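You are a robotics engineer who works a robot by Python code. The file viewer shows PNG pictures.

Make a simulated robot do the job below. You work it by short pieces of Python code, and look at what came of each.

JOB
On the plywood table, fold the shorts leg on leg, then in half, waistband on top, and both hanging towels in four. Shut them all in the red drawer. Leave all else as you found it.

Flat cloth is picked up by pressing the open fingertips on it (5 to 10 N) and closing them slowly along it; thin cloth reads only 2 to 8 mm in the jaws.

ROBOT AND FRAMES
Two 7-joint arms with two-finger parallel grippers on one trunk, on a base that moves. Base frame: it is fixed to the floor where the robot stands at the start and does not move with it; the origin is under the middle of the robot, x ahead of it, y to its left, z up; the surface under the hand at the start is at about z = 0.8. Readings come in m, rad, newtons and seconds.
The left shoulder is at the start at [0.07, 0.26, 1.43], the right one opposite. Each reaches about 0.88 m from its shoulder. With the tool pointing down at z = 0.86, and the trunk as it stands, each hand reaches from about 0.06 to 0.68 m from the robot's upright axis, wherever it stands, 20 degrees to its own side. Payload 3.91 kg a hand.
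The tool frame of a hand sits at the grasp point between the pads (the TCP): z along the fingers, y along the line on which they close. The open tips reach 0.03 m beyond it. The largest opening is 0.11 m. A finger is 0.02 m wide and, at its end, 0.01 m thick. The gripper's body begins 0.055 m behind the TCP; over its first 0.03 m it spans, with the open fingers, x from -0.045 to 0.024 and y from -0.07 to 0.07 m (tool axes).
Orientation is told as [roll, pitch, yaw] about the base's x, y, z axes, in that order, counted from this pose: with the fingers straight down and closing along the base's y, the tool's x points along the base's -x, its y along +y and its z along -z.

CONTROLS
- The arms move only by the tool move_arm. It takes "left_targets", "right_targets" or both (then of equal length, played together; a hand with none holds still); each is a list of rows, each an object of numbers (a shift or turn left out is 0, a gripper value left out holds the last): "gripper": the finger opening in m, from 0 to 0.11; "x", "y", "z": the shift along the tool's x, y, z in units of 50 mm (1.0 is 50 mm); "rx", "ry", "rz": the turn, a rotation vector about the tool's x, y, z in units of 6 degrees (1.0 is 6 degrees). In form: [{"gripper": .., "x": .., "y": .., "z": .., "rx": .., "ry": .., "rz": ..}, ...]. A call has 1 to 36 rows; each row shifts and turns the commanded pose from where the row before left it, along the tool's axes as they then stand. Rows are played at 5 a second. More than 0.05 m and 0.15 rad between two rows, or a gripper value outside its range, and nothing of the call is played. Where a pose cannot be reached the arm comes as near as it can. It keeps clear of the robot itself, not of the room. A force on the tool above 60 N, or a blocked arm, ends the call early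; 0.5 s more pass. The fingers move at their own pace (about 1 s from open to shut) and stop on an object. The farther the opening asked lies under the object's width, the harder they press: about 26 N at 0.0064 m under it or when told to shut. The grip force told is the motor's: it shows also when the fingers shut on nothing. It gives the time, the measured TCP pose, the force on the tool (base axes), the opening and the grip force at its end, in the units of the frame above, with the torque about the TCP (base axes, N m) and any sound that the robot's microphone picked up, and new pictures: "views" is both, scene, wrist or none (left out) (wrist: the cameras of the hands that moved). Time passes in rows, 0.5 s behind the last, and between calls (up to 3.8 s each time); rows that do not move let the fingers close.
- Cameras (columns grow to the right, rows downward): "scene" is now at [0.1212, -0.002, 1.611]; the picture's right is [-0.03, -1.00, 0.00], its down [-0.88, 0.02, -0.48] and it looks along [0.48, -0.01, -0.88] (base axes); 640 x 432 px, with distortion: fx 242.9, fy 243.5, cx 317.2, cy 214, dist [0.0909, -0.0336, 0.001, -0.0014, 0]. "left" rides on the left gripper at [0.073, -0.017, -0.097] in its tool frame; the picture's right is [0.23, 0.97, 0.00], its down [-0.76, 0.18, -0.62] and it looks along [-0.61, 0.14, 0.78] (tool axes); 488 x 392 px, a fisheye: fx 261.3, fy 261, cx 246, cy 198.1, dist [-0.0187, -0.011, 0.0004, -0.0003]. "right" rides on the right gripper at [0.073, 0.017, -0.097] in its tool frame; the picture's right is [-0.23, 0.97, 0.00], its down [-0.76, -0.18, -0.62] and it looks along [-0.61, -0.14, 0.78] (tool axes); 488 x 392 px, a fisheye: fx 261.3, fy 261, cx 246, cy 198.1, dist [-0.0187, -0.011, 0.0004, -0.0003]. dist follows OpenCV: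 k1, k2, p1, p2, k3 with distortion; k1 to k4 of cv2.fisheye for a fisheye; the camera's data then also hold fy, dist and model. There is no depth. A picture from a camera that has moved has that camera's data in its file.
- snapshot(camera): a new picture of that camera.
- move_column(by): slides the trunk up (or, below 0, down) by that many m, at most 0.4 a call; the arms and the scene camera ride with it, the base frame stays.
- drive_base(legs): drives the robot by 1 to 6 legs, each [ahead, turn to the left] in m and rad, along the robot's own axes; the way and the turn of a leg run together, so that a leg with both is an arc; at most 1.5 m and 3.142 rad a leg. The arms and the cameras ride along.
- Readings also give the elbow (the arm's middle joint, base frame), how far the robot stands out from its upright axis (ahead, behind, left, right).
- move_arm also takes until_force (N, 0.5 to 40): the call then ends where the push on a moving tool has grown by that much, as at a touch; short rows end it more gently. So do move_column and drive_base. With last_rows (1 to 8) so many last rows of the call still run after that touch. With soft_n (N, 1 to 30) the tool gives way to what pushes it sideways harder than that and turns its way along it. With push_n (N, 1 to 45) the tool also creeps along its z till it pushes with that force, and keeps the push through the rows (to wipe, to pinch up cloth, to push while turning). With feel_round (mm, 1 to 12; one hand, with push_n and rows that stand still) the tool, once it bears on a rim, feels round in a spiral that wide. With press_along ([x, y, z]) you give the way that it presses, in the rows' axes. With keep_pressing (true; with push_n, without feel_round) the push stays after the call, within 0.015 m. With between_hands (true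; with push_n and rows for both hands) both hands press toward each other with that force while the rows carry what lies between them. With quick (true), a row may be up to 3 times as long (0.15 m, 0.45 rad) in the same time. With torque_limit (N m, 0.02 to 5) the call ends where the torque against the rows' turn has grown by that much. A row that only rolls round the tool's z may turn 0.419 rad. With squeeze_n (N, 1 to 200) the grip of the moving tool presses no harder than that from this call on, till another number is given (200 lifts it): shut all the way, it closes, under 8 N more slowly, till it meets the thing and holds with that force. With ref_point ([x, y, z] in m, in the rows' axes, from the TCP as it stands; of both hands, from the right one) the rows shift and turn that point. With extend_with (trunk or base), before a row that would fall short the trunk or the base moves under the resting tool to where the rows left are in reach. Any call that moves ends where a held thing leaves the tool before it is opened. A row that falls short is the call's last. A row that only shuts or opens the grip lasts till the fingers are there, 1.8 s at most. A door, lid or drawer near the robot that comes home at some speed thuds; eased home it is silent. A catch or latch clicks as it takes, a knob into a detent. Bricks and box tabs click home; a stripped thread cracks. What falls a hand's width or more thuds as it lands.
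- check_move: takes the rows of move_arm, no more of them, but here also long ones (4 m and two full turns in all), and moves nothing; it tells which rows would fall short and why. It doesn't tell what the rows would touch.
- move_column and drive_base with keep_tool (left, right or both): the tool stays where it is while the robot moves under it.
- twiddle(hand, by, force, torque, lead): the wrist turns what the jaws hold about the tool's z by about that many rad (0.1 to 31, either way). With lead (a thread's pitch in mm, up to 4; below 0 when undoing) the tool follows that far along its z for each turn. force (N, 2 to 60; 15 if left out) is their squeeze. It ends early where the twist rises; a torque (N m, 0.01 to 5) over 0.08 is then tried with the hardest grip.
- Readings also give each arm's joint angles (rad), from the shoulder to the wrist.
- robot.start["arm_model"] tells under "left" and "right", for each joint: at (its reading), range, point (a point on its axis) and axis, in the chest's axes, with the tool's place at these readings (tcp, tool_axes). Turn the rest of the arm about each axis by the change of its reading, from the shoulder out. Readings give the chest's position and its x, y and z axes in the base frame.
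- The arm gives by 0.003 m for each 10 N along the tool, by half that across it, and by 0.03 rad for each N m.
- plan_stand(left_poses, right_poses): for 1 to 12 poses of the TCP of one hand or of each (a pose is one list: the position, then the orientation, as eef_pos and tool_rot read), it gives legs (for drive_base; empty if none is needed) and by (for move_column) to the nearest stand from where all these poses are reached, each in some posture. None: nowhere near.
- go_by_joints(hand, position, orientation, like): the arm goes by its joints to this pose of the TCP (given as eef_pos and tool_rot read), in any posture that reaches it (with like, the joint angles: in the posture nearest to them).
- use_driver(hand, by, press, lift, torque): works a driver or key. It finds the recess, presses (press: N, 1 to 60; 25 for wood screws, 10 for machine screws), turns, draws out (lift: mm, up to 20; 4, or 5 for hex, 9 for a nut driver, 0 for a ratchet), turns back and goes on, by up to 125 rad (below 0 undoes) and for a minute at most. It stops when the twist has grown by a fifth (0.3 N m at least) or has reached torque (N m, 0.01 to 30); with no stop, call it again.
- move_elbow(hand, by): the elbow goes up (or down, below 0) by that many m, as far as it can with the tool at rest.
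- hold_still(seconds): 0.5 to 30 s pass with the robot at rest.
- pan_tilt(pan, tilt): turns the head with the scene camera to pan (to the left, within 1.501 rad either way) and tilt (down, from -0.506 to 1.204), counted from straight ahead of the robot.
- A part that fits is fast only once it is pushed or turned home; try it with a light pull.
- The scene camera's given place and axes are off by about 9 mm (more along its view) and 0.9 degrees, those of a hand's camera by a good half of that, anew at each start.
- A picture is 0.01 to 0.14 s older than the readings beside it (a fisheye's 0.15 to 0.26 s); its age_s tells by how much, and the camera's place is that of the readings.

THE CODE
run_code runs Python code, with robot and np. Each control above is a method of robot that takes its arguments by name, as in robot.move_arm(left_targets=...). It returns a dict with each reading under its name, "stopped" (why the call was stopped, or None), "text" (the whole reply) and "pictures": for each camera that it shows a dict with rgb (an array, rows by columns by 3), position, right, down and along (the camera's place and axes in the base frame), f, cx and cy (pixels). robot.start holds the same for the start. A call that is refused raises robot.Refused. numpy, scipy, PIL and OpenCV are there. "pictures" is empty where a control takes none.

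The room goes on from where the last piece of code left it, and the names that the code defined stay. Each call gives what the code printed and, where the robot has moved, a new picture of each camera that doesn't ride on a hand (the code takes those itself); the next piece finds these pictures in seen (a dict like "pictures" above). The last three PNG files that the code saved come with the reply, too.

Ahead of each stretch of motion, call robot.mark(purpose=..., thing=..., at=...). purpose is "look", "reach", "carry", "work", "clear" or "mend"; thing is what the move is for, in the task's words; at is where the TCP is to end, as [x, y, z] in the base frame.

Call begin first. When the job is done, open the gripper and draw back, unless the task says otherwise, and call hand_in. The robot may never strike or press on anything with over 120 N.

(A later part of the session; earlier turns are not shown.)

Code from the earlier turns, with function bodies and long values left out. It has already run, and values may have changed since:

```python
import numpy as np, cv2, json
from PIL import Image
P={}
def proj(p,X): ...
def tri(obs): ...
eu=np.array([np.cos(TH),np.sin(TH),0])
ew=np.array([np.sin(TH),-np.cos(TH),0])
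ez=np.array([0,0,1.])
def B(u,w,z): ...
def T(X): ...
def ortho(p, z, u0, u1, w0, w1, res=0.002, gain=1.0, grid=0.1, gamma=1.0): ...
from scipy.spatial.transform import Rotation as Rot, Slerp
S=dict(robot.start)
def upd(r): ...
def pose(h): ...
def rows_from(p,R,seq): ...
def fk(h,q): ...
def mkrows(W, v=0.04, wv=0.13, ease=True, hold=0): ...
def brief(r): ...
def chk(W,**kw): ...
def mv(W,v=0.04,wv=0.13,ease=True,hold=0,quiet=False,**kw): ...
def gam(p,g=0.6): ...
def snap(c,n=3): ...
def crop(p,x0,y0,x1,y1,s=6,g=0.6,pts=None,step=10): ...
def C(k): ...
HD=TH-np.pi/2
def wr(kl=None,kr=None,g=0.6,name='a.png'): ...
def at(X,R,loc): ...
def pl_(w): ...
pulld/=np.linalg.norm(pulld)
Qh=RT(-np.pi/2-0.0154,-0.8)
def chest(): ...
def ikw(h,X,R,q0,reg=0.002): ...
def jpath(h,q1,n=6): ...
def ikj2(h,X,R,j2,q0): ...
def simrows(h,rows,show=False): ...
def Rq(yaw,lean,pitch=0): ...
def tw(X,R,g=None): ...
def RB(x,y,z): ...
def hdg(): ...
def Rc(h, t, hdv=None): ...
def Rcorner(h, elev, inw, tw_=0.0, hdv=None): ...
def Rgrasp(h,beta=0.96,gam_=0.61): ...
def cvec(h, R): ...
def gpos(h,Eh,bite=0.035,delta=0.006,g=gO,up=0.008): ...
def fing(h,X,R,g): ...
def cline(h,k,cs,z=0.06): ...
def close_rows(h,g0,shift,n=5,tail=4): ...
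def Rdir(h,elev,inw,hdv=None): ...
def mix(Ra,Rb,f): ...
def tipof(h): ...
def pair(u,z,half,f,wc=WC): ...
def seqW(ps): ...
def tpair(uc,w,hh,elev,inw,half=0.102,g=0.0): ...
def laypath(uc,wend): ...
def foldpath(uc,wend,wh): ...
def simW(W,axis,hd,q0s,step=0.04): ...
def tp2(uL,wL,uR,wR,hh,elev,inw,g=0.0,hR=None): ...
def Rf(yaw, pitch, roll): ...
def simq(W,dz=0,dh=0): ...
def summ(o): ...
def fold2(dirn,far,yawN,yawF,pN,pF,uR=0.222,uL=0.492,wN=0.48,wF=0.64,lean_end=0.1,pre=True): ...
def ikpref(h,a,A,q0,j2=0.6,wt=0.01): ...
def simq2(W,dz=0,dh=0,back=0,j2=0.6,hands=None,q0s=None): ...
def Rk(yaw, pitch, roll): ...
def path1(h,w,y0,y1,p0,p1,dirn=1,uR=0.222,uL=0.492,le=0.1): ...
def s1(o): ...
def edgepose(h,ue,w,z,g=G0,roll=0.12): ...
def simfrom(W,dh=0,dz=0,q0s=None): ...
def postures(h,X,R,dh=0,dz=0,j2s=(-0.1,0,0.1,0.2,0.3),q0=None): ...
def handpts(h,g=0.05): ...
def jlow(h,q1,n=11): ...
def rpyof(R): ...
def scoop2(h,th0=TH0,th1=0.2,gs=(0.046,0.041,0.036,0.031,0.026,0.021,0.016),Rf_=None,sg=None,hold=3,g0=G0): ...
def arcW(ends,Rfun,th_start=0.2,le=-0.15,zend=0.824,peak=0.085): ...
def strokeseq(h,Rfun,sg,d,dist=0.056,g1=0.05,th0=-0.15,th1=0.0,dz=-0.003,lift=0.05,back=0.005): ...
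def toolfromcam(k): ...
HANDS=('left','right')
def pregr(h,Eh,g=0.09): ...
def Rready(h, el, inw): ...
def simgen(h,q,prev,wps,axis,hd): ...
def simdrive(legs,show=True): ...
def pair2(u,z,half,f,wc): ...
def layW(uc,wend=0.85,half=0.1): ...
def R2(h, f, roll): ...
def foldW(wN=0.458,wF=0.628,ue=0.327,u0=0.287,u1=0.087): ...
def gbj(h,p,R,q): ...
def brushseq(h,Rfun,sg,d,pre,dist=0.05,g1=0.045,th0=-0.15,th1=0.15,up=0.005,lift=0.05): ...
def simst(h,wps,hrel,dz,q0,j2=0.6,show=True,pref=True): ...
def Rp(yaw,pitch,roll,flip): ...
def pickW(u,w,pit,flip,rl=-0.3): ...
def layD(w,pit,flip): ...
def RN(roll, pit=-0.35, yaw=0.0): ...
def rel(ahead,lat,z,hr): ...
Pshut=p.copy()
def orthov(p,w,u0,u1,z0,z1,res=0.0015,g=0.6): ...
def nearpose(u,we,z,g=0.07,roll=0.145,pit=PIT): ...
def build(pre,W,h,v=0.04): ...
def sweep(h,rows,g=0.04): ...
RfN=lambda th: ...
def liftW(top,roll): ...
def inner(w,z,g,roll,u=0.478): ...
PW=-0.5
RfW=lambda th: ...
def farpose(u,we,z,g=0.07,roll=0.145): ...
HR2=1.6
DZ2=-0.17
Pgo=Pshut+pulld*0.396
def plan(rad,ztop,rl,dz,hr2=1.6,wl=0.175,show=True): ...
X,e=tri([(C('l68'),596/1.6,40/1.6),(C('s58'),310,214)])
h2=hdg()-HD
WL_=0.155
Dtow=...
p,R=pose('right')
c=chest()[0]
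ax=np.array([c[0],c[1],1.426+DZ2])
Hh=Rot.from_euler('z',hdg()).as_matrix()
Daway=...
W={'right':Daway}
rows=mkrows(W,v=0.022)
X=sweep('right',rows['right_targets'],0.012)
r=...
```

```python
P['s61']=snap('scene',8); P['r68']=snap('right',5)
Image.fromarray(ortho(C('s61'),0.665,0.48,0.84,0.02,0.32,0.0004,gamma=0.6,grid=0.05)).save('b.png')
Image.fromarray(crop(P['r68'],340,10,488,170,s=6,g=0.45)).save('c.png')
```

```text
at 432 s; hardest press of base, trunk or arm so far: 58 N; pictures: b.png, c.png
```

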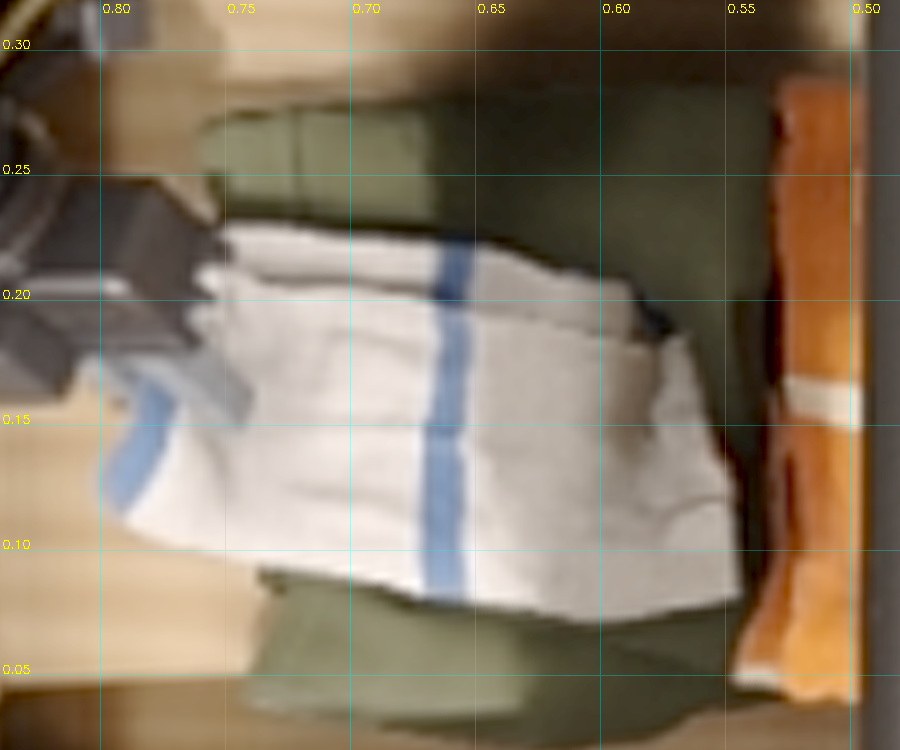

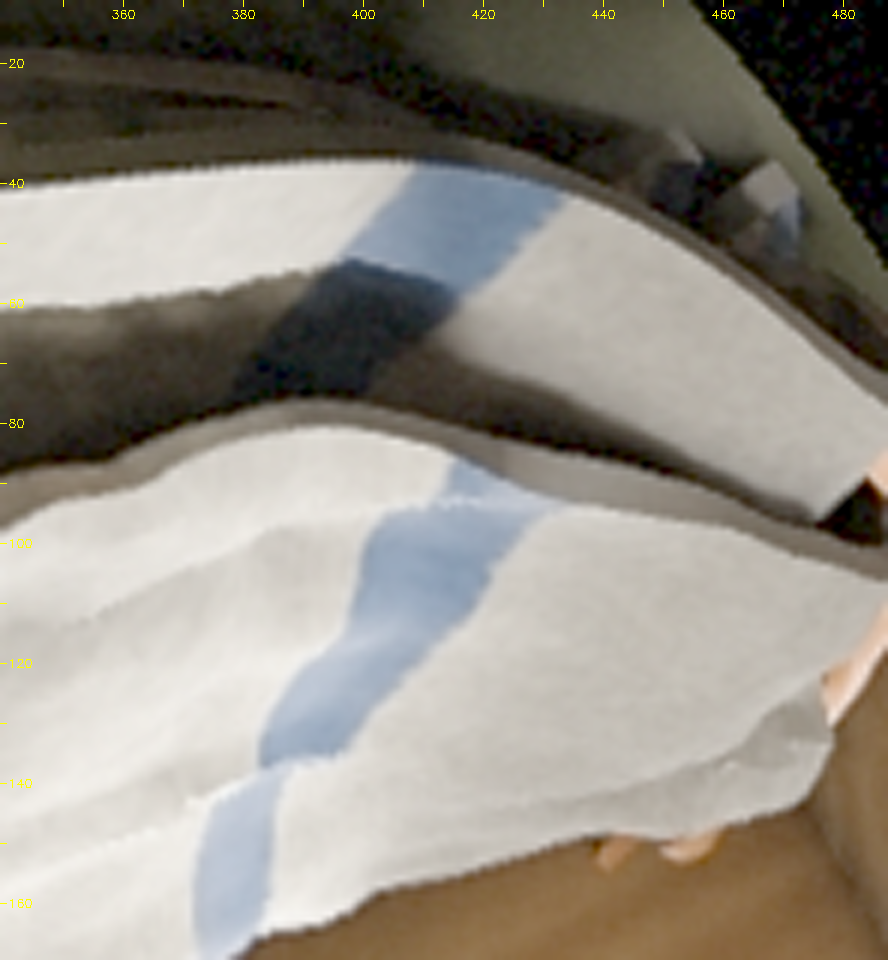

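```python
def relay(utop,ztop,rl,w=0.15,uend=0.757,rend=0.0):
    up=[tw(B(0.68,0.155,0.77),Rp(np.pi,PW,0.0,False),0.0),tw(B(0.60,w,0.885),Rp(np.pi,PW,rl*0.7,False),0.0),tw(B(utop+0.025,w,ztop),Rp(np.pi,PW,rl,False),0.0),tw(B(utop,w,ztop),Rp(np.pi,PW,rl,False),0.0)]
    dn=[tw(B(utop+0.035,w,0.885),Rp(np.pi,PW,rl*0.9,False),0.0),tw(B(0.655,w,0.775),Rp(np.pi,PW,rl*0.5,False),0.0),tw(B(uend,0.155,0.676),Rp(np.pi,PW,rend,False),0.0)]
    return up,dn
for utop,ztop,rl,w in((0.53,0.925,-0.2,0.15),(0.53,0.925,-0.2,0.125),(0.53,0.925,0.05,0.14),(0.53,0.925,-0.45,0.13),(0.545,0.925,-0.1,0.13)):
    up,dn=relay(utop,ztop,rl,w); print(utop,ztop,rl,w)
    o=simfrom({'right':up+dn}); print(o['right'][1].max().round(4),o['right'][3][3].round(2),o['right'][3][-1].round(2),'minJ2',o['right'][0][:,1].min().round(2))
    chk({'right':up+dn},v=0.035)
```

```text
0.53 0.925 -0.2 0.15
0.0017 [ 1.95 -0.31 -2.44  2.51 -0.28 -0.91  2.15] [ 1.31 -0.01 -2.57  1.21 -0.06  0.13  1.42] minJ2 -0.31
21 rows: every row is in reach
0.53 0.925 -0.2 0.125
0.0 [ 1.47 -0.12 -1.83  2.5  -1.37 -0.78  2.49] [ 1.02  0.17 -1.78  1.13 -0.67 -0.04  0.83] minJ2 -0.12
21 rows: every row is in reach
0.53 0.925 0.05 0.14
0.0 [ 1.35  0.16 -1.64  2.42 -1.2  -0.48  2.11] [ 1.01  0.18 -1.76  1.13 -0.68 -0.05  0.82] minJ2 0.16
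21 rows: every row is in reach
0.53 0.925 -0.45 0.13
0.025 [ 1.63 -0.4  -2.11  2.51 -1.47 -1.    2.87] [ 1.08  0.16 -1.94  1.16 -0.57  0.02  0.94] minJ2 -0.4
22 rows: right hand would fall short: row 11 (row 11: joint 2, 4 at its end (1 is at the shoulder); short by 0.025 m and 0.017 rad; another posture of the arm reaches the last pose; with extend_with the robot looks for a place from which the rows are in reach)
0.545 0.925 -0.1 0.13
0.0 [ 1.39  0.07 -1.71  2.43 -1.27 -0.63  2.2 ] [ 1.01  0.17 -1.76  1.13 -0.68 -0.05  0.82] minJ2 0.07
21 rows: every row is in reach
at 432 s; hardest press of base, trunk or arm so far: 58 N; pictures: scene
```

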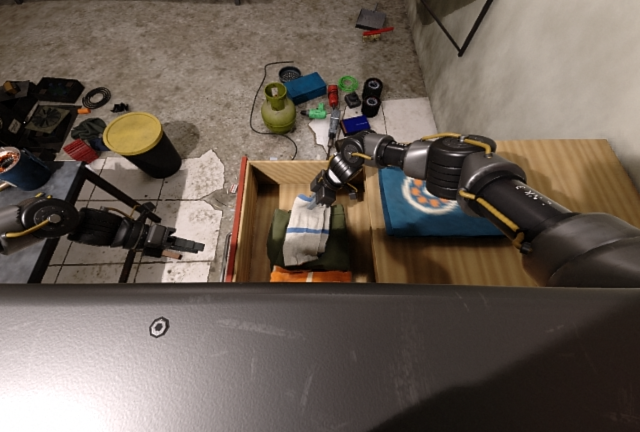

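```python
up=[tw(B(0.68,0.155,0.77),Rp(np.pi,PW,0.12,False),0.0),tw(B(0.595,0.15,0.885),Rp(np.pi,PW,0.1,False),0.0),tw(B(0.535,0.145,0.938),Rp(np.pi,PW,0.1,False),0.0)]
o=simfrom({'right':up}); print(o['right'][3].round(2))
if chk({'right':up},v=0.028):
    robot.mark(purpose='mend',thing='white towel',at=[float(x) for x in up[-1][0]])
    mv({'right':up},v=0.028)
    r=upd(robot.hold_still(seconds=0.8))
    P['s62']=snap('scene',2); P['l71']=snap('left',1); P['r69']=snap('right',1)
    Image.fromarray(np.hstack([cv2.resize(gam(P[k],0.7)['rgb'],None,fx=1.6,fy=1.6,interpolation=cv2.INTER_CUBIC) for k in('l71','r69')])).save('a.png')
    Image.fromarray(crop(P['s62'],230,160,400,290,s=6,g=0.7)).save('b.png')
```

```text
[[ 1.07  0.31 -1.63  1.62 -0.92 -0.19  1.14]
 [ 1.22  0.32 -1.58  2.15 -1.12 -0.34  1.68]
 [ 1.35  0.21 -1.58  2.41 -1.2  -0.38  2.09]]
14 rows: every row is in reach
stopped: None
left T [ 0.5772 -0.1667  0.772 ] rpy [0.801, 0.009, -2.611] F [1.3, 0.9, 0.1] open 0.0281 grip 0.1 elbowT [ 0.4037 -0.4306  1.101 ] q [0.323, 1.18, -1.009, 1.761, -0.775, 0.293, -1.33]
right T [0.5397 0.1584 0.9662] rpy [0.119, -0.494, 2.086] F [-0.4, 0.3, -1.5] open 0.0109 grip 20.5 elbowT [0.6945 0.4784 1.175 ] q [1.356, 0.204, -1.566, 2.405, -1.215, -0.363, 2.101]
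base [0.3091, -0.0013, 0.566] chest [0.2593 0.1673 1.2555] t 435.4
  + right joints allow a turn about the tool's z of : [0.873, -5.061]
  + hardest press of base, trunk or arm so far : 58 N
  + stops so far : 2
at 437 s; hardest press of base, trunk or arm so far: 58 N; pictures: scene, a.png, b.png
```

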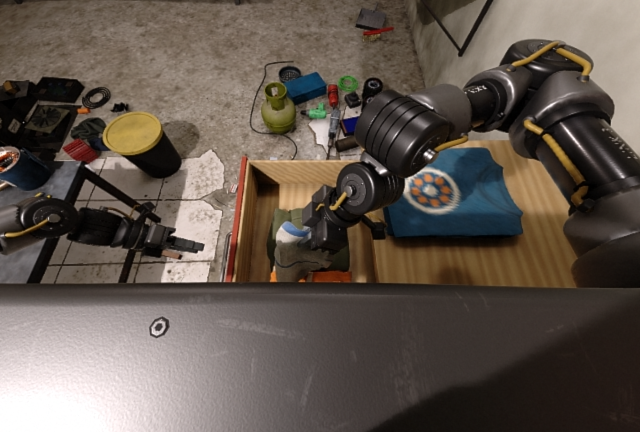

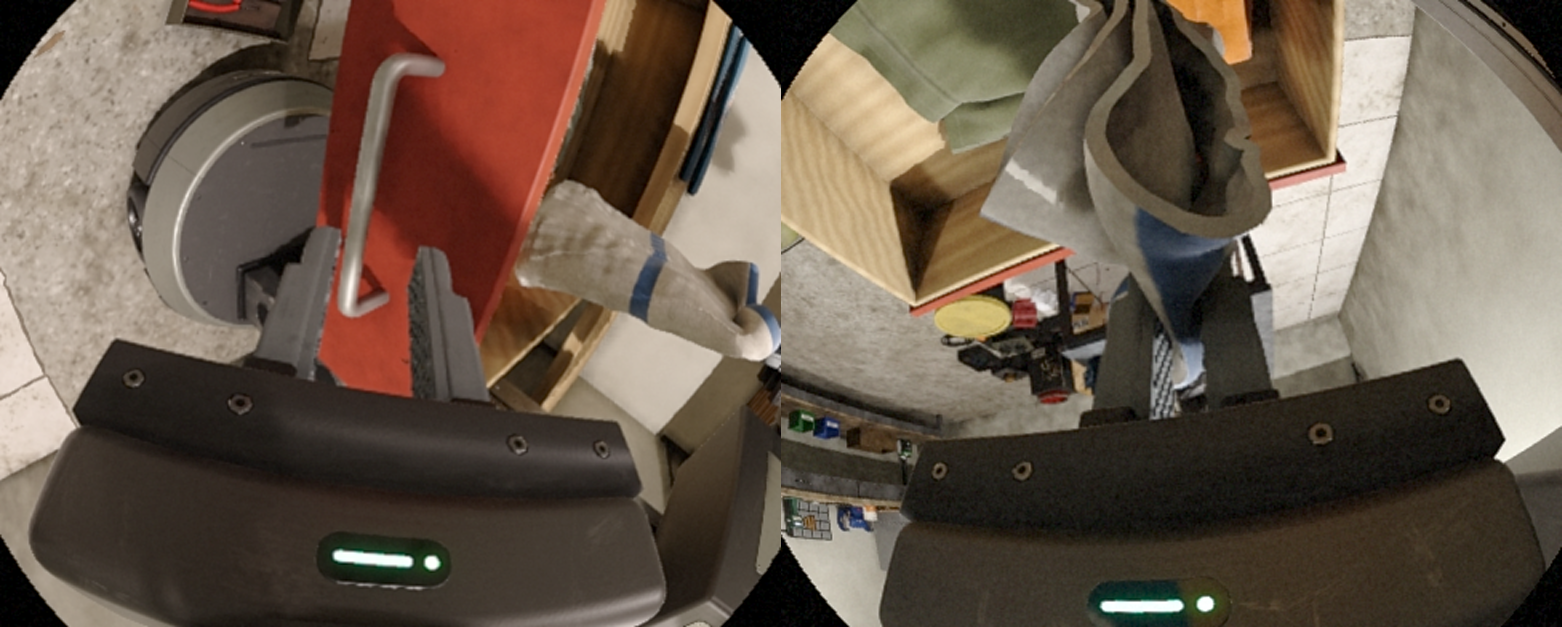

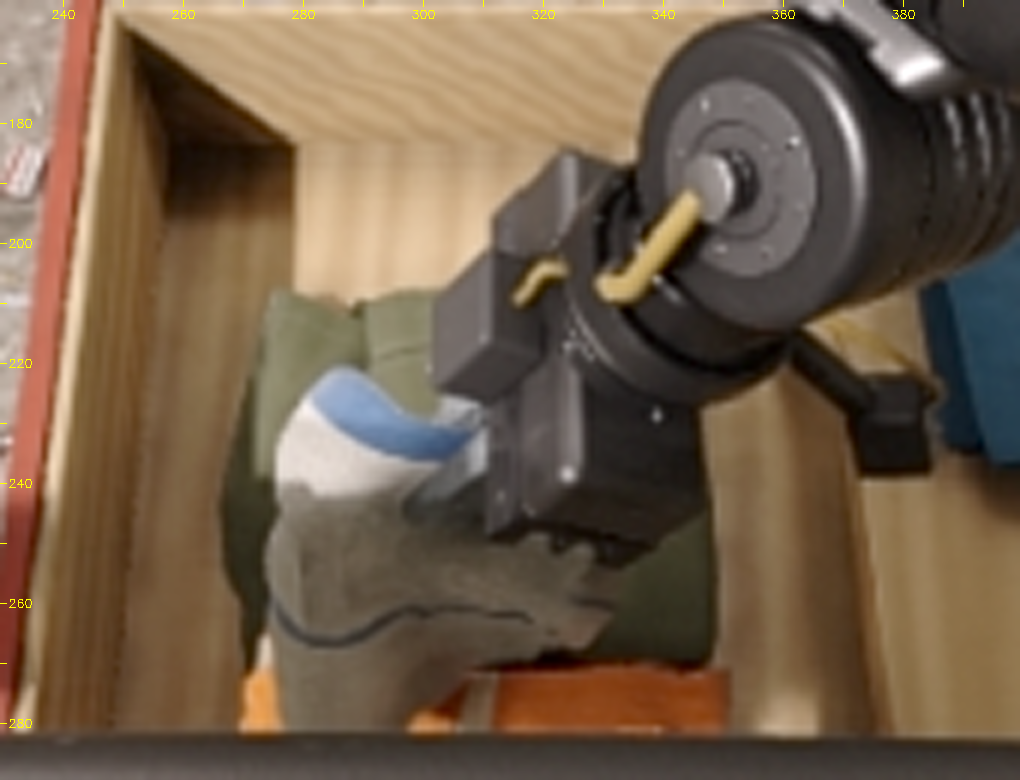

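```python
dn=[tw(B(0.52,0.145,0.912),Rp(np.pi,PW,0.12,False),0.0),tw(B(0.555,0.148,0.888),Rp(np.pi,PW,0.1,False),0.0),tw(B(0.60,0.152,0.853),Rp(np.pi,PW,0.08,False),0.0),tw(B(0.68,0.156,0.768),Rp(np.pi,PW,0.03,False),0.0),tw(B(0.768,0.158,0.675),Rp(np.pi,PW,-0.03,False),0.0)]
W={'right':dn}; rows=mkrows(W,v=0.02); simrows('right',rows['right_targets'])
X=sweep('right',rows['right_targets'],0.012); print(max(x[1] for Y in X for x in Y if x[2]<0.83),X[-1][:,0].max())
if chk(W,v=0.02):
    r=mv(W,v=0.02)
    P['s63']=snap('scene',8); P['r70']=snap('right',5); wr(None,'r70',g=0.55)
    Image.fromarray(ortho(C('s63'),0.665,0.48,0.86,0.02,0.32,0.0004,gamma=0.6,grid=0.05)).save('b.png')
```

```text
right sim: minJ2 0.18 J5 -1.22 -0.69 J6 -0.45 -0.07 err 0.0 elbow u 0.64 0.69 zmin 1.05
0.3032893208215417 0.8360761371020005
20 rows: every row is in reach
stopped: None
left T [ 0.5771 -0.1668  0.772 ] rpy [0.801, 0.009, -2.609] F [1.3, 1.1, 0.1] open 0.0281 grip 0.1 elbowT [ 0.4037 -0.4306  1.101 ] q [0.323, 1.178, -1.011, 1.759, -0.775, 0.293, -1.332]
right T [0.7664 0.1715 0.7013] rpy [-0.026, -0.501, 2.161] F [-1.1, 0.6, 0.1] open 0.0109 grip 19.9 elbowT [0.6394 0.4677 1.045 ] q [0.986, 0.175, -1.695, 1.1, -0.709, -0.068, 0.75]
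base [0.3091, -0.0013, 0.566] chest [0.2592 0.1674 1.2561] t 442.2
  + right joints allow a turn about the tool's z of : [3.491, -4.363]
  + hardest press of base, trunk or arm so far : 58 N
  + stops so far : 2
at 443 s; hardest press of base, trunk or arm so far: 58 N; pictures: scene, a.png, b.png
```

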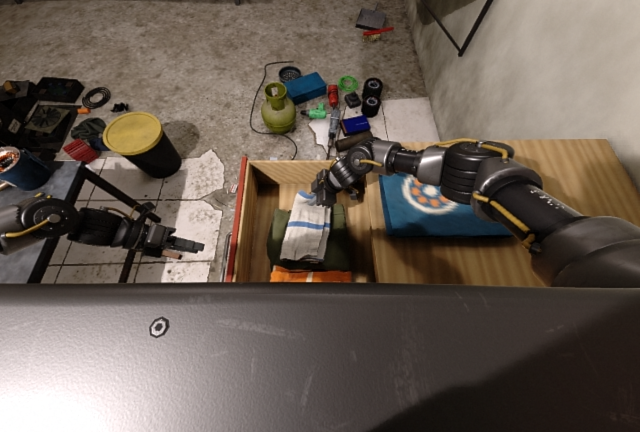

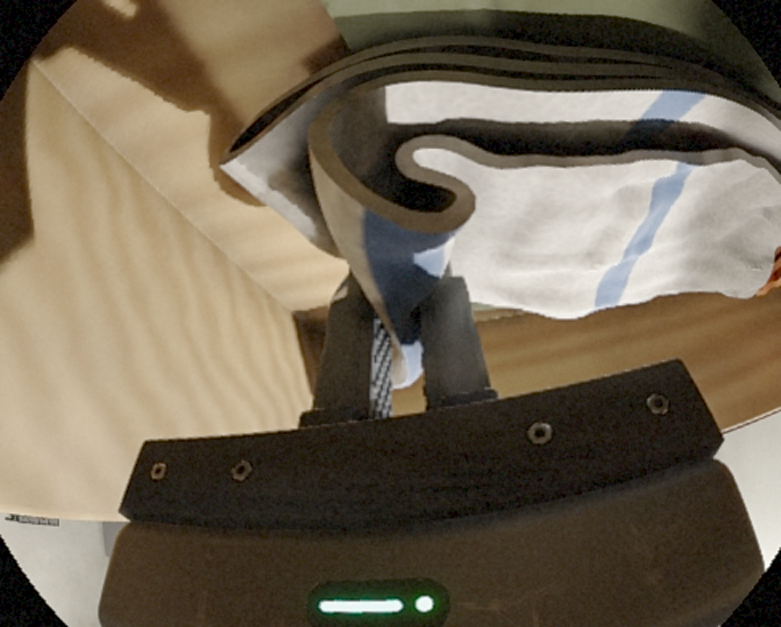

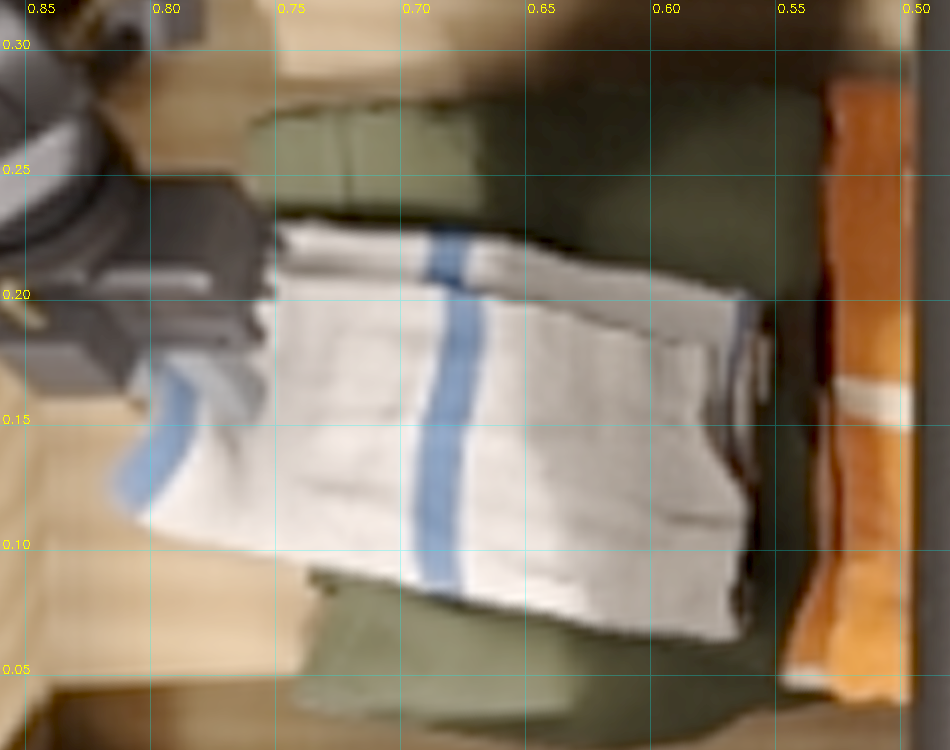

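```python
def innerW(u,z,g,roll,w=0.158):
    R=Rp(np.pi,PW,roll,False); return (at(B(u,w,z),R,[0,g/2,0.03]),R,g)
p,R=pose('right'); print(T(p+R@[0,S['right_opening']/2,0.03]))
seq=[innerW(0.762,0.673,0.024,-0.07),innerW(0.762,0.673,0.036,-0.13),innerW(0.764,0.674,0.044,-0.19),innerW(0.770,0.676,0.044,-0.25),innerW(0.778,0.676,0.044,-0.31),innerW(0.785,0.676,0.044,-0.35),innerW(0.786,0.692,0.044,-0.35),innerW(0.78,0.725,0.044,-0.33),innerW(0.762,0.765,0.044,-0.28),innerW(0.74,0.80,0.044,-0.22,0.162),innerW(0.728,0.818,0.044,-0.2,0.166)]
rows={'right_targets':rows_from(p,R,seq)}
X=sweep('right',rows['right_targets'],0.012); print([(round(float(x[:,0].max()),3),round(float(x[:,1].max()),3)) for x in X])
simrows('right',rows['right_targets']); t=robot.check_move(**rows)['text']; print(t)
if t.startswith('every') and X[:,:,0].max()<0.848:
    robot.mark(purpose='clear',thing='white towel',at=[float(x) for x in seq[-1][0]])
    r=upd(robot.move_arm(**rows)); brief(r)
    P['s64']=snap('scene',6); P['r71']=snap('right',4); wr(None,'r71',g=0.6)
    Image.fromarray(np.vstack([ortho(C(k),0.662,0.48,0.88,0.02,0.32,0.0006,gamma=0.6,grid=0.05) for k in('s64','r71')])).save('b.png')
```

```text
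[0.7616 0.1571 0.6749]
[(0.839, 0.303), (0.841, 0.303), (0.842, 0.303), (0.844, 0.303), (0.846, 0.303), (0.85, 0.303), (0.851, 0.303), (0.847, 0.303), (0.833, 0.303), (0.816, 0.307), (0.806, 0.311)]
right sim: minJ2 0.18 J5 -0.84 -0.42 J6 -0.41 -0.1 err 0.0 elbow u 0.63 0.66 zmin 1.04
every row is in reach
at 443 s; hardest press of base, trunk or arm so far: 58 N; pictures: scene
```

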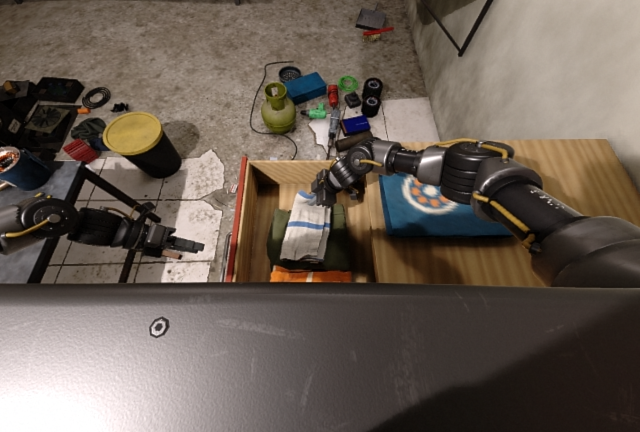

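```python
seq=[innerW(0.762,0.673,0.024,-0.08),innerW(0.762,0.673,0.036,-0.15),innerW(0.763,0.674,0.042,-0.22),innerW(0.768,0.676,0.042,-0.28),innerW(0.775,0.676,0.042,-0.33),innerW(0.782,0.676,0.042,-0.37),innerW(0.783,0.692,0.042,-0.37),innerW(0.777,0.725,0.042,-0.34),innerW(0.76,0.765,0.042,-0.28),innerW(0.74,0.80,0.042,-0.22,0.162),innerW(0.728,0.818,0.042,-0.2,0.166)]
p,R=pose('right'); rows={'right_targets':rows_from(p,R,seq)}
X=sweep('right',rows['right_targets'],0.012); print(X[:,:,0].max())
t=robot.check_move(**rows)['text']; print(t)
if t.startswith('every') and X[:,:,0].max()<0.847:
    robot.mark(purpose='clear',thing='white towel',at=[float(x) for x in seq[-1][0]])
    r=upd(robot.move_arm(**rows)); brief(r)
    P['s64']=snap('scene',6); P['r71']=snap('right',4); wr(None,'r71',g=0.6)
    Image.fromarray(np.vstack([ortho(C(k),0.662,0.48,0.88,0.02,0.32,0.0006,gamma=0.6,grid=0.05) for k in('s64','r71')])).save('b.png')
```

```text
0.8450280838455997
every row is in reach
stopped: None
left T [ 0.5773 -0.1667  0.7719] rpy [0.801, 0.009, -2.609] F [1.3, 1.1, 0.1] open 0.0281 grip 0.0 elbowT [ 0.4045 -0.4301  1.101 ] q [0.323, 1.176, -1.011, 1.758, -0.775, 0.293, -1.333]
right T [0.7424 0.1812 0.847 ] rpy [-0.236, -0.487, 2.257] F [-0.6, 0.3, -0.8] open 0.0421 grip 0.1 elbowT [0.6586 0.541  1.11  ] q [1.159, 0.374, -1.621, 1.754, -0.848, -0.424, 1.054]
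base [0.3091, -0.0013, 0.566] chest [0.2595 0.1673 1.2568] t 445.3
  + right joints allow a turn about the tool's z of : [2.094, -4.363]
  + hardest press of base, trunk or arm so far : 58 N
  + stops so far : 2
at 445 s; hardest press of base, trunk or arm so far: 58 N; pictures: scene, a.png, b.png
```

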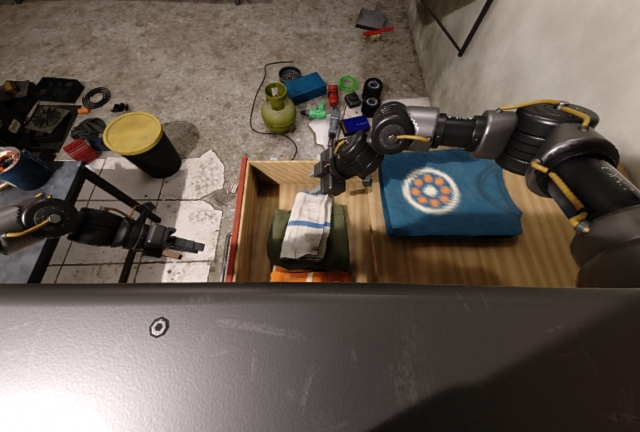

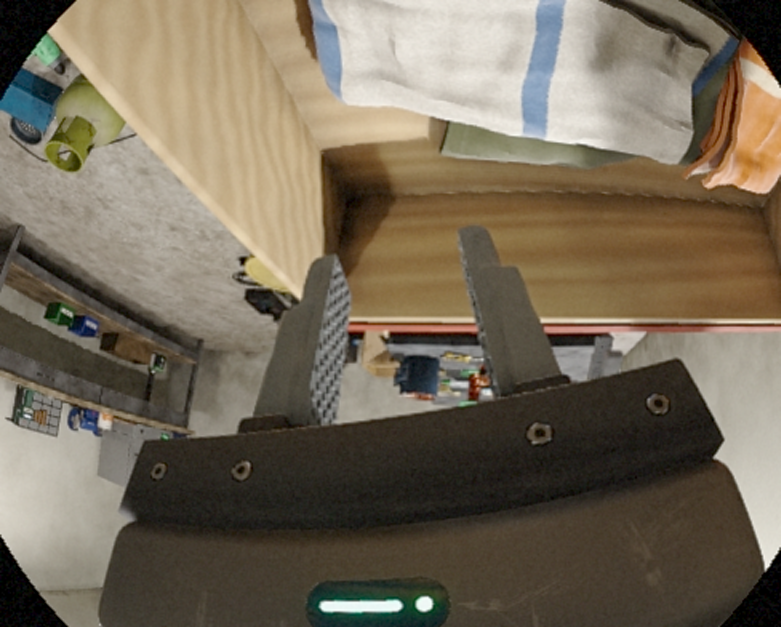

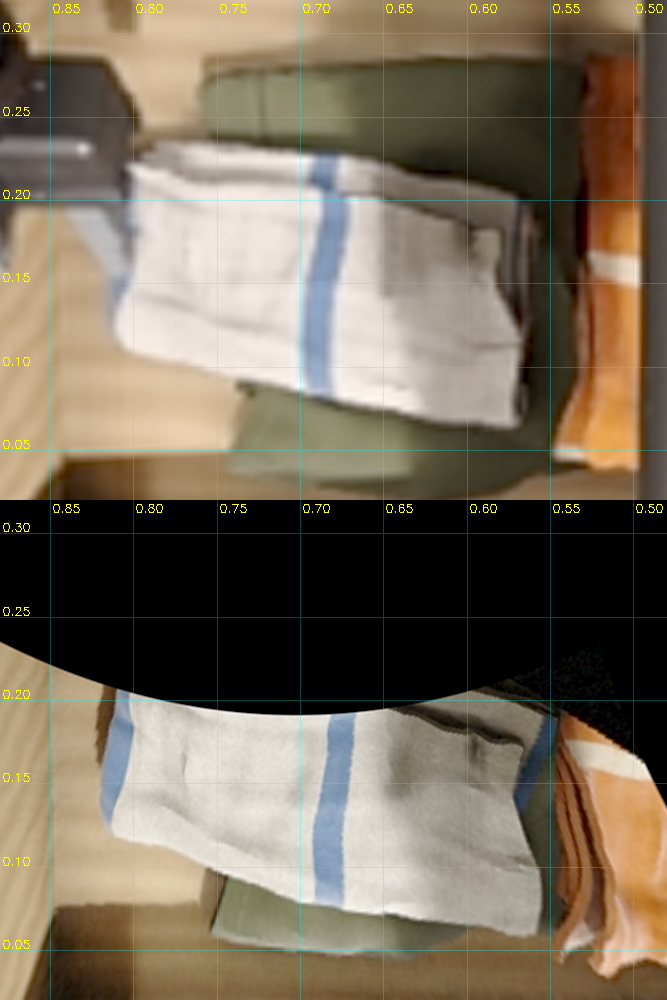

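```python
P['l72']=snap('left',3)
barc=Pgo+Qh[:,2]*0.016
Image.fromarray(crop(P['l72'],150,20,360,230,s=4,g=0.6,pts=proj(C('l72'),np.array([barc+eu*d_ for d_ in(-0.07,-0.035,0,0.035,0.07)])))).save('c.png')
Rr=Rdir('right',-0.9,0.5,hdg())
W={'right':[tw(B(0.70,0.27,0.93),mix(pose('right')[1],Rr,0.4),0.06),tw(B(0.62,0.42,0.97),Rr,0.08)],'left':[(pose('left')[0]*0.5+(Pgo-Qh[:,2]*0.055)*0.5,Qh,0.028),(Pgo-Qh[:,2]*0.055,Qh,0.028)]}
rows=mkrows(W)
for h in HANDS: qs,els=simrows(h,rows[h+'_targets']); print(qs[-1].round(2),els[-1].round(2))
X=sweep('right',rows['right_targets']); print([(round(float(x[:,1].max()),3),round(float(x[:,2].min()),3)) for x in X])
chk(W)
o=simfrom({'left':[W['left'][-1],(Pgo,Qh),(Pshut+pulld*0.2,Qh),(Pshut-pulld*0.012,Qh)]}); print(o['left'][1].max().round(4)); print(o['left'][3].round(2))
```

```text
left sim: minJ2 1.12 J5 -0.77 -0.69 J6 0.23 0.29 err 0.0 elbow u 0.4 0.4 zmin 1.08
[ 0.26  1.12 -1.03  1.74 -0.69  0.23 -1.34] [ 0.4  -0.42  1.08]
right sim: minJ2 0.41 J5 -0.98 -0.06 J6 -0.74 -0.45 err 0.0354 elbow u 0.42 0.66 zmin 1.12
[ 1.84  1.35 -2.57  2.51 -0.08 -0.48  0.29] [0.42 0.79 1.26]
[(0.323, 0.824), (0.345, 0.854), (0.37, 0.88), (0.395, 0.9), (0.422, 0.909), (0.451, 0.918), (0.481, 0.926), (0.514, 0.932), (0.547, 0.935), (0.565, 0.935)]
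10 rows: right hand would fall short: row 7, 8, 9, 10 (row 7: joint 4 at its end (1 is at the shoulder); short by 0.009 m and 0.017 rad; the last pose is in reach with the trunk moved by 0.1 m; with extend_with the robot looks for a place from which the rows are in reach)
0.0
[[ 0.26  1.12 -1.03  1.74 -0.69  0.23 -1.34]
 [ 0.25  1.   -1.06  1.67 -0.67  0.16 -1.37]
 [ 0.31  0.63 -1.12  1.75 -0.67 -0.26 -1.22]
 [ 0.38  0.13 -1.22  1.46 -0.61 -0.49 -1.21]]
at 445 s; hardest press of base, trunk or arm so far: 58 N; pictures: scene, c.png
```

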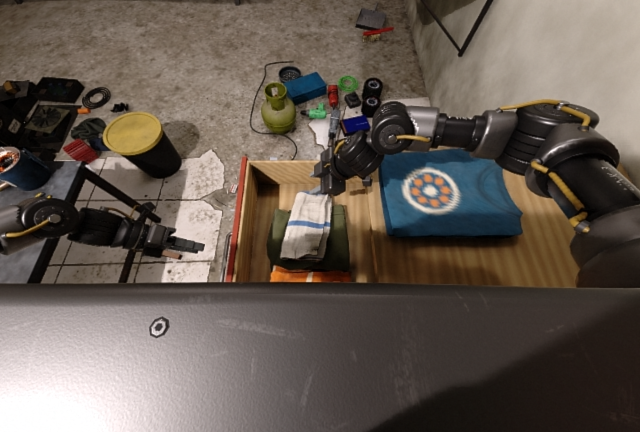

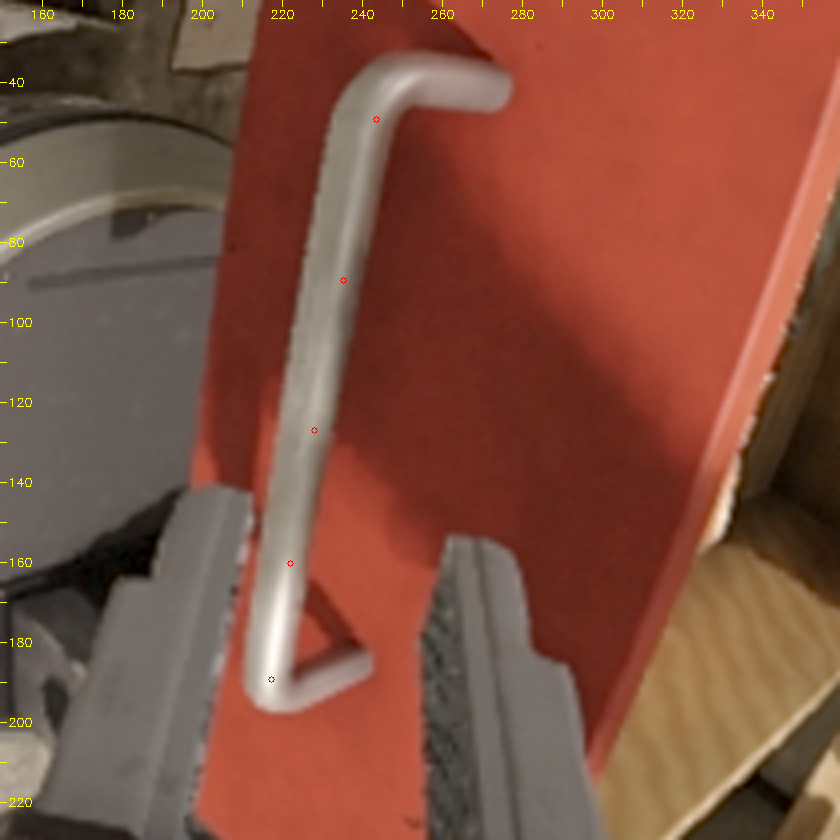

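```python
for h in ['left','right']:
    p,R=pose(h)
    print(h,T(p),T(tipof(h)))
    print(np.round(R,3))
print(Qh,pulld,T(Pshut),T(Pgo))
print(eu,ew)
```

```text
left [ 0.5773 -0.1667  0.7719] [ 0.5766 -0.1451  0.751 ]
[[ 0.861  0.348  0.37 ]
 [ 0.508 -0.603 -0.615]
 [ 0.009  0.718 -0.696]]
right [0.7424 0.1812 0.847 ] [0.7479 0.1668 0.8212]
[[ 0.56  -0.822 -0.107]
 [-0.684 -0.531  0.5  ]
 [-0.468 -0.207 -0.859]]
[[ 0.8444  0.3665  0.3907]
 [ 0.5356 -0.5926 -0.6016]
 [ 0.011   0.7173 -0.6967]] [-0.5575  0.8302 -0.    ] [0.5698 0.2899 0.7034] [ 0.5637 -0.106   0.7034]
[0.8387 0.5446 0.    ] [ 0.5446 -0.8387  0.    ]
at 445 s; hardest press of base, trunk or arm so far: 58 N; pictures: none, as the robot has not moved
```

```python
P['s65']=snap('scene',3)
Image.fromarray(cv2.resize(gam(P['s65'],0.8)['rgb'],None,fx=2,fy=2,interpolation=cv2.INTER_CUBIC)).save('b.png')
wr('l73','r72')
print(S['text'])
p,R=pose('right')
Rn=Rp(np.pi,PW,-0.2,False)
print(Rot.from_matrix(R.T@Rn).magnitude())
for tip in [(0.78,0.30,0.93),(0.78,0.35,0.95),(0.75,0.40,0.95),(0.74,0.25,0.93)]:
    W={'right':[tw(B(*tip),Rn,None)]}
    print(tip); chk(W); rows=mkrows(W)['right_targets']; qs,els=simrows('right',rows); print(els[-1].round(2),qs[-1].round(2)); sw=sweep('right',rows,0.042); print('zmin',sw[:,:,2].min(1).round(3))
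```

```text
clock: 445.3
left_eef_pos: [0.3934, 0.4542, 0.7719]
left_tool_rot: [0.801, 0.009, -2.609]
left_wrist_force: [1.3, 1.1, 0.1]
left_ft_torque: [-0.1, 0.11, -0.16]
left_opening: 0.0281
left_grip_force: 0.0
left_joint angles: [0.323, 1.176, -1.011, 1.758, -0.775, 0.293, -1.333]
left_elbow: [0.105, 0.581, 1.101]
right_eef_pos: [0.7213, 0.2524, 0.847]
right_tool_rot: [-0.236, -0.487, 2.257]
right_wrist_force: [-0.6, 0.3, -0.8]
right_ft_torque: [0.02, -0.03, -0.04]
right_opening: 0.0421
right_grip_force: 0.1
right_joint angles: [1.159, 0.374, -1.621, 1.754, -0.848, -0.424, 1.054]
right_elbow: [0.847, -0.095, 1.11]
right joints allow a turn about the tool's z of: [2.094, -4.363]
trunk travel left (down, up): [-0.766, 0.174]
robot x, y, heading: [0.3091, -0.0013, 0.566]
stands out: [0.53, 0.28, 0.68, 0.43]
chest position: [0.3088, 0.001, 1.2568]
chest axes: [[0.8441, 0.5362, -0.0004], [-0.5362, 0.8441, -0.0002], [0.0002, 0.0004, 1.0]]
head pan, tilt: [0.0, 1.152]
hardest press of base, trunk or arm so far: 58 N
stops so far: 2
0.008487705346658292
(0.78, 0.3, 0.93)
6 rows: every row is in reach
right sim: minJ2 0.41 J5 -1.0 -0.87 J6 -0.41 -0.14 err 0.0 elbow u 0.63 0.66 zmin 1.12
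[0.63 0.65 1.2 ] [ 1.37  0.7  -1.53  1.92 -1.   -0.14  1.06]
zmin [0.821 0.843 0.865 0.886 0.908 0.919]
(0.78, 0.35, 0.95)
7 rows: every row is in reach
right sim: minJ2 0.41 J5 -1.02 -0.87 J6 -0.41 -0.05 err 0.0 elbow u 0.6 0.66 zmin 1.12
[0.6  0.69 1.21] [ 1.41  0.83 -1.51  1.94 -1.02 -0.05  1.01]
zmin [0.821 0.842 0.864 0.885 0.907 0.928 0.939]
(0.75, 0.4, 0.95)
8 rows: every row is in reach
right sim: minJ2 0.42 J5 -1.01 -0.86 J6 -0.41 -0.02 err 0.0 elbow u 0.56 0.66 zmin 1.12
[0.56 0.73 1.22] [ 1.4   0.98 -1.52  2.04 -1.01 -0.02  0.95]
zmin [0.819 0.838 0.856 0.875 0.893 0.911 0.93  0.939]
(0.74, 0.25, 0.93)
5 rows: every row is in reach
right sim: minJ2 0.4 J5 -1.03 -0.87 J6 -0.42 -0.27 err 0.0 elbow u 0.65 0.66 zmin 1.12
[0.65 0.62 1.19] [ 1.36  0.61 -1.54  2.05 -1.03 -0.27  1.25]
zmin [0.824 0.851 0.878 0.906 0.919]
at 445 s; hardest press of base, trunk or arm so far: 58 N; pictures: scene, b.png, a.png
```

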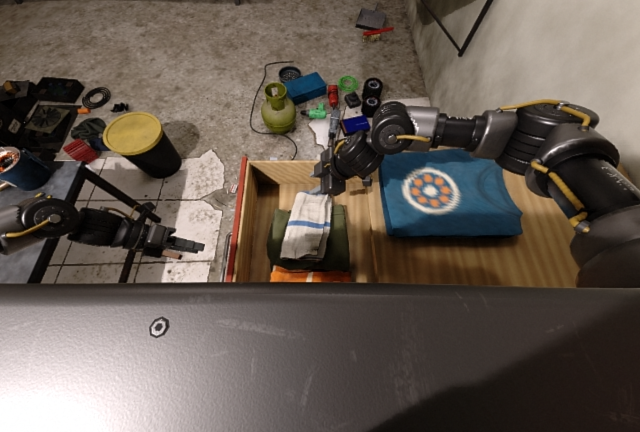

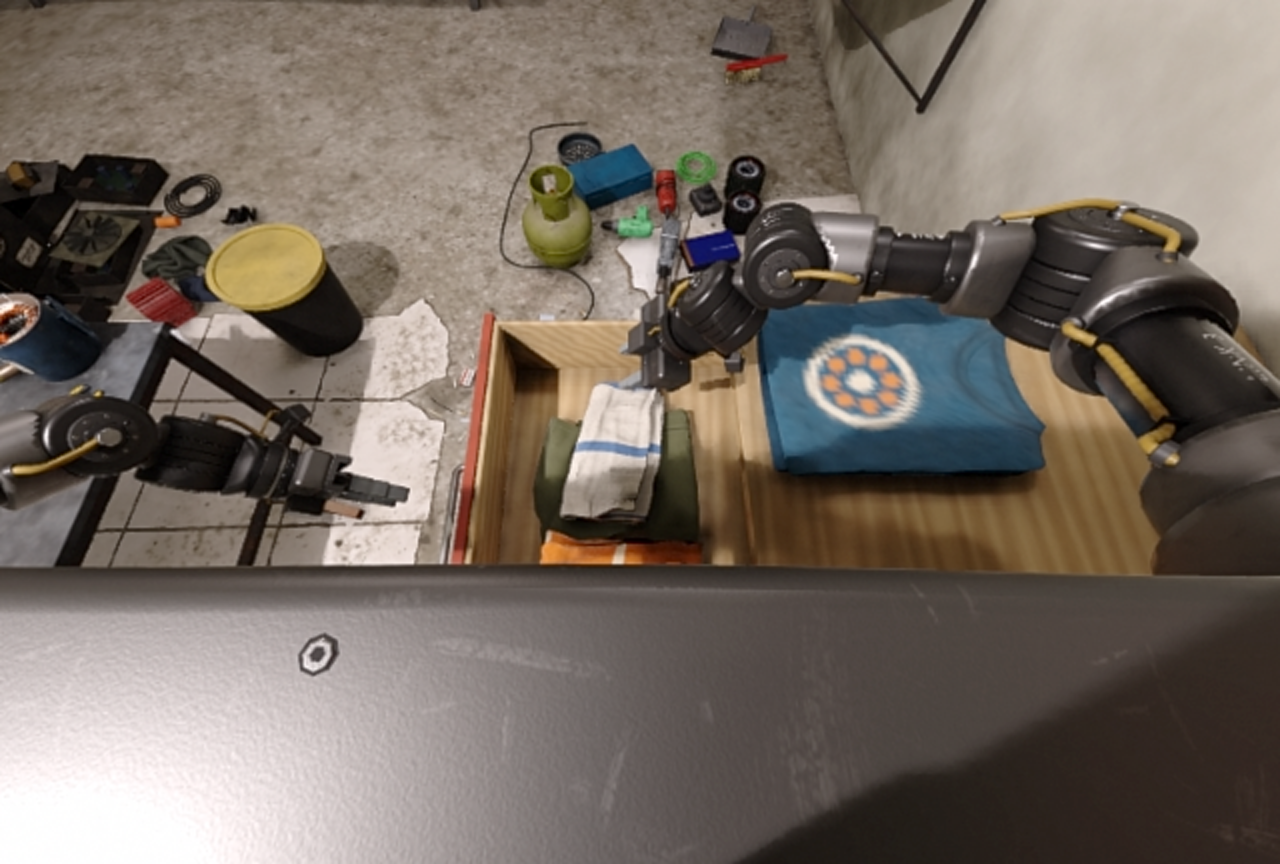

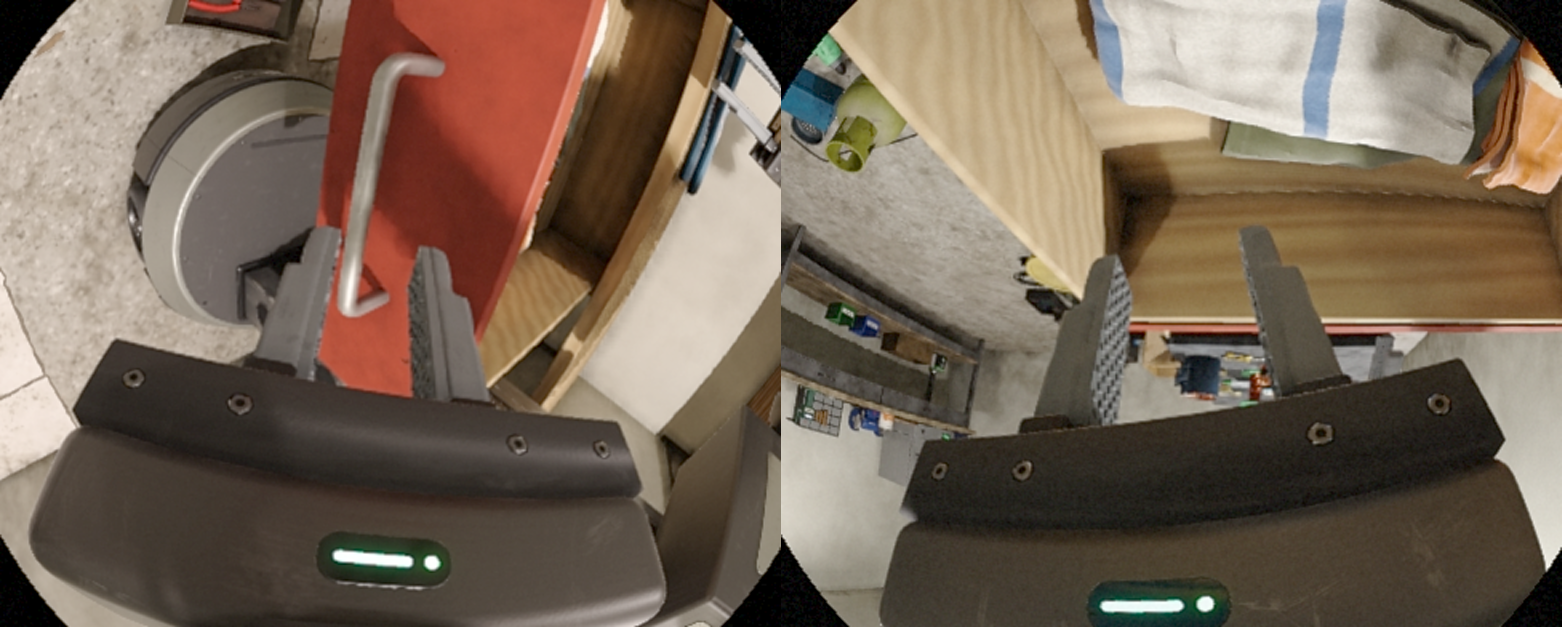

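```python
Pg=Pgo-Qh[:,1]*0.0015
tipR0=T(tipof('right')); tipR1=np.array([0.78,0.35,0.95])
W={'left':[(Pg-Qh[:,2]*0.055,Qh,0.028),(Pg,Qh,0.028)],
   'right':[tw(B(*(tipR0+(tipR1-tipR0)*np.array([0.5,0.42,0.6]))),Rn,None),tw(B(*tipR1),Rn,None)]}
ok=chk(W,v=0.035)
if ok:
    robot.mark(purpose='reach',thing='red drawer',at=[float(x) for x in Pg])
    r=mv(W,v=0.035)
    wr('l74',None)
```

```text
8 rows: every row is in reach
stopped: None
left T [ 0.5634 -0.1068  0.7021] rpy [0.803, 0.007, -2.581] F [1.3, 1.2, 0.3] open 0.0281 grip 0.1 elbowT [ 0.4072 -0.3938  1.038 ] q [0.257, 0.995, -1.059, 1.66, -0.681, 0.169, -1.379]
right T [0.7751 0.3642 0.9762] rpy [-0.227, -0.489, 2.253] F [-0.8, 0.8, -1.1] open 0.0421 grip 0.1 elbowT [0.6002 0.6879 1.211 ] q [1.398, 0.824, -1.492, 1.943, -1.035, -0.049, 1.007]
base [0.3091, -0.0013, 0.566] chest [0.2592 0.1673 1.256 ] t 447.6
  + left joints allow a turn about the tool's z of : [1.745, -4.712]
  + right joints allow a turn about the tool's z of : [1.92, -4.014]
  + hardest press of base, trunk or arm so far : 58 N
  + stops so far : 2
at 448 s; hardest press of base, trunk or arm so far: 58 N; pictures: scene, a.png
```

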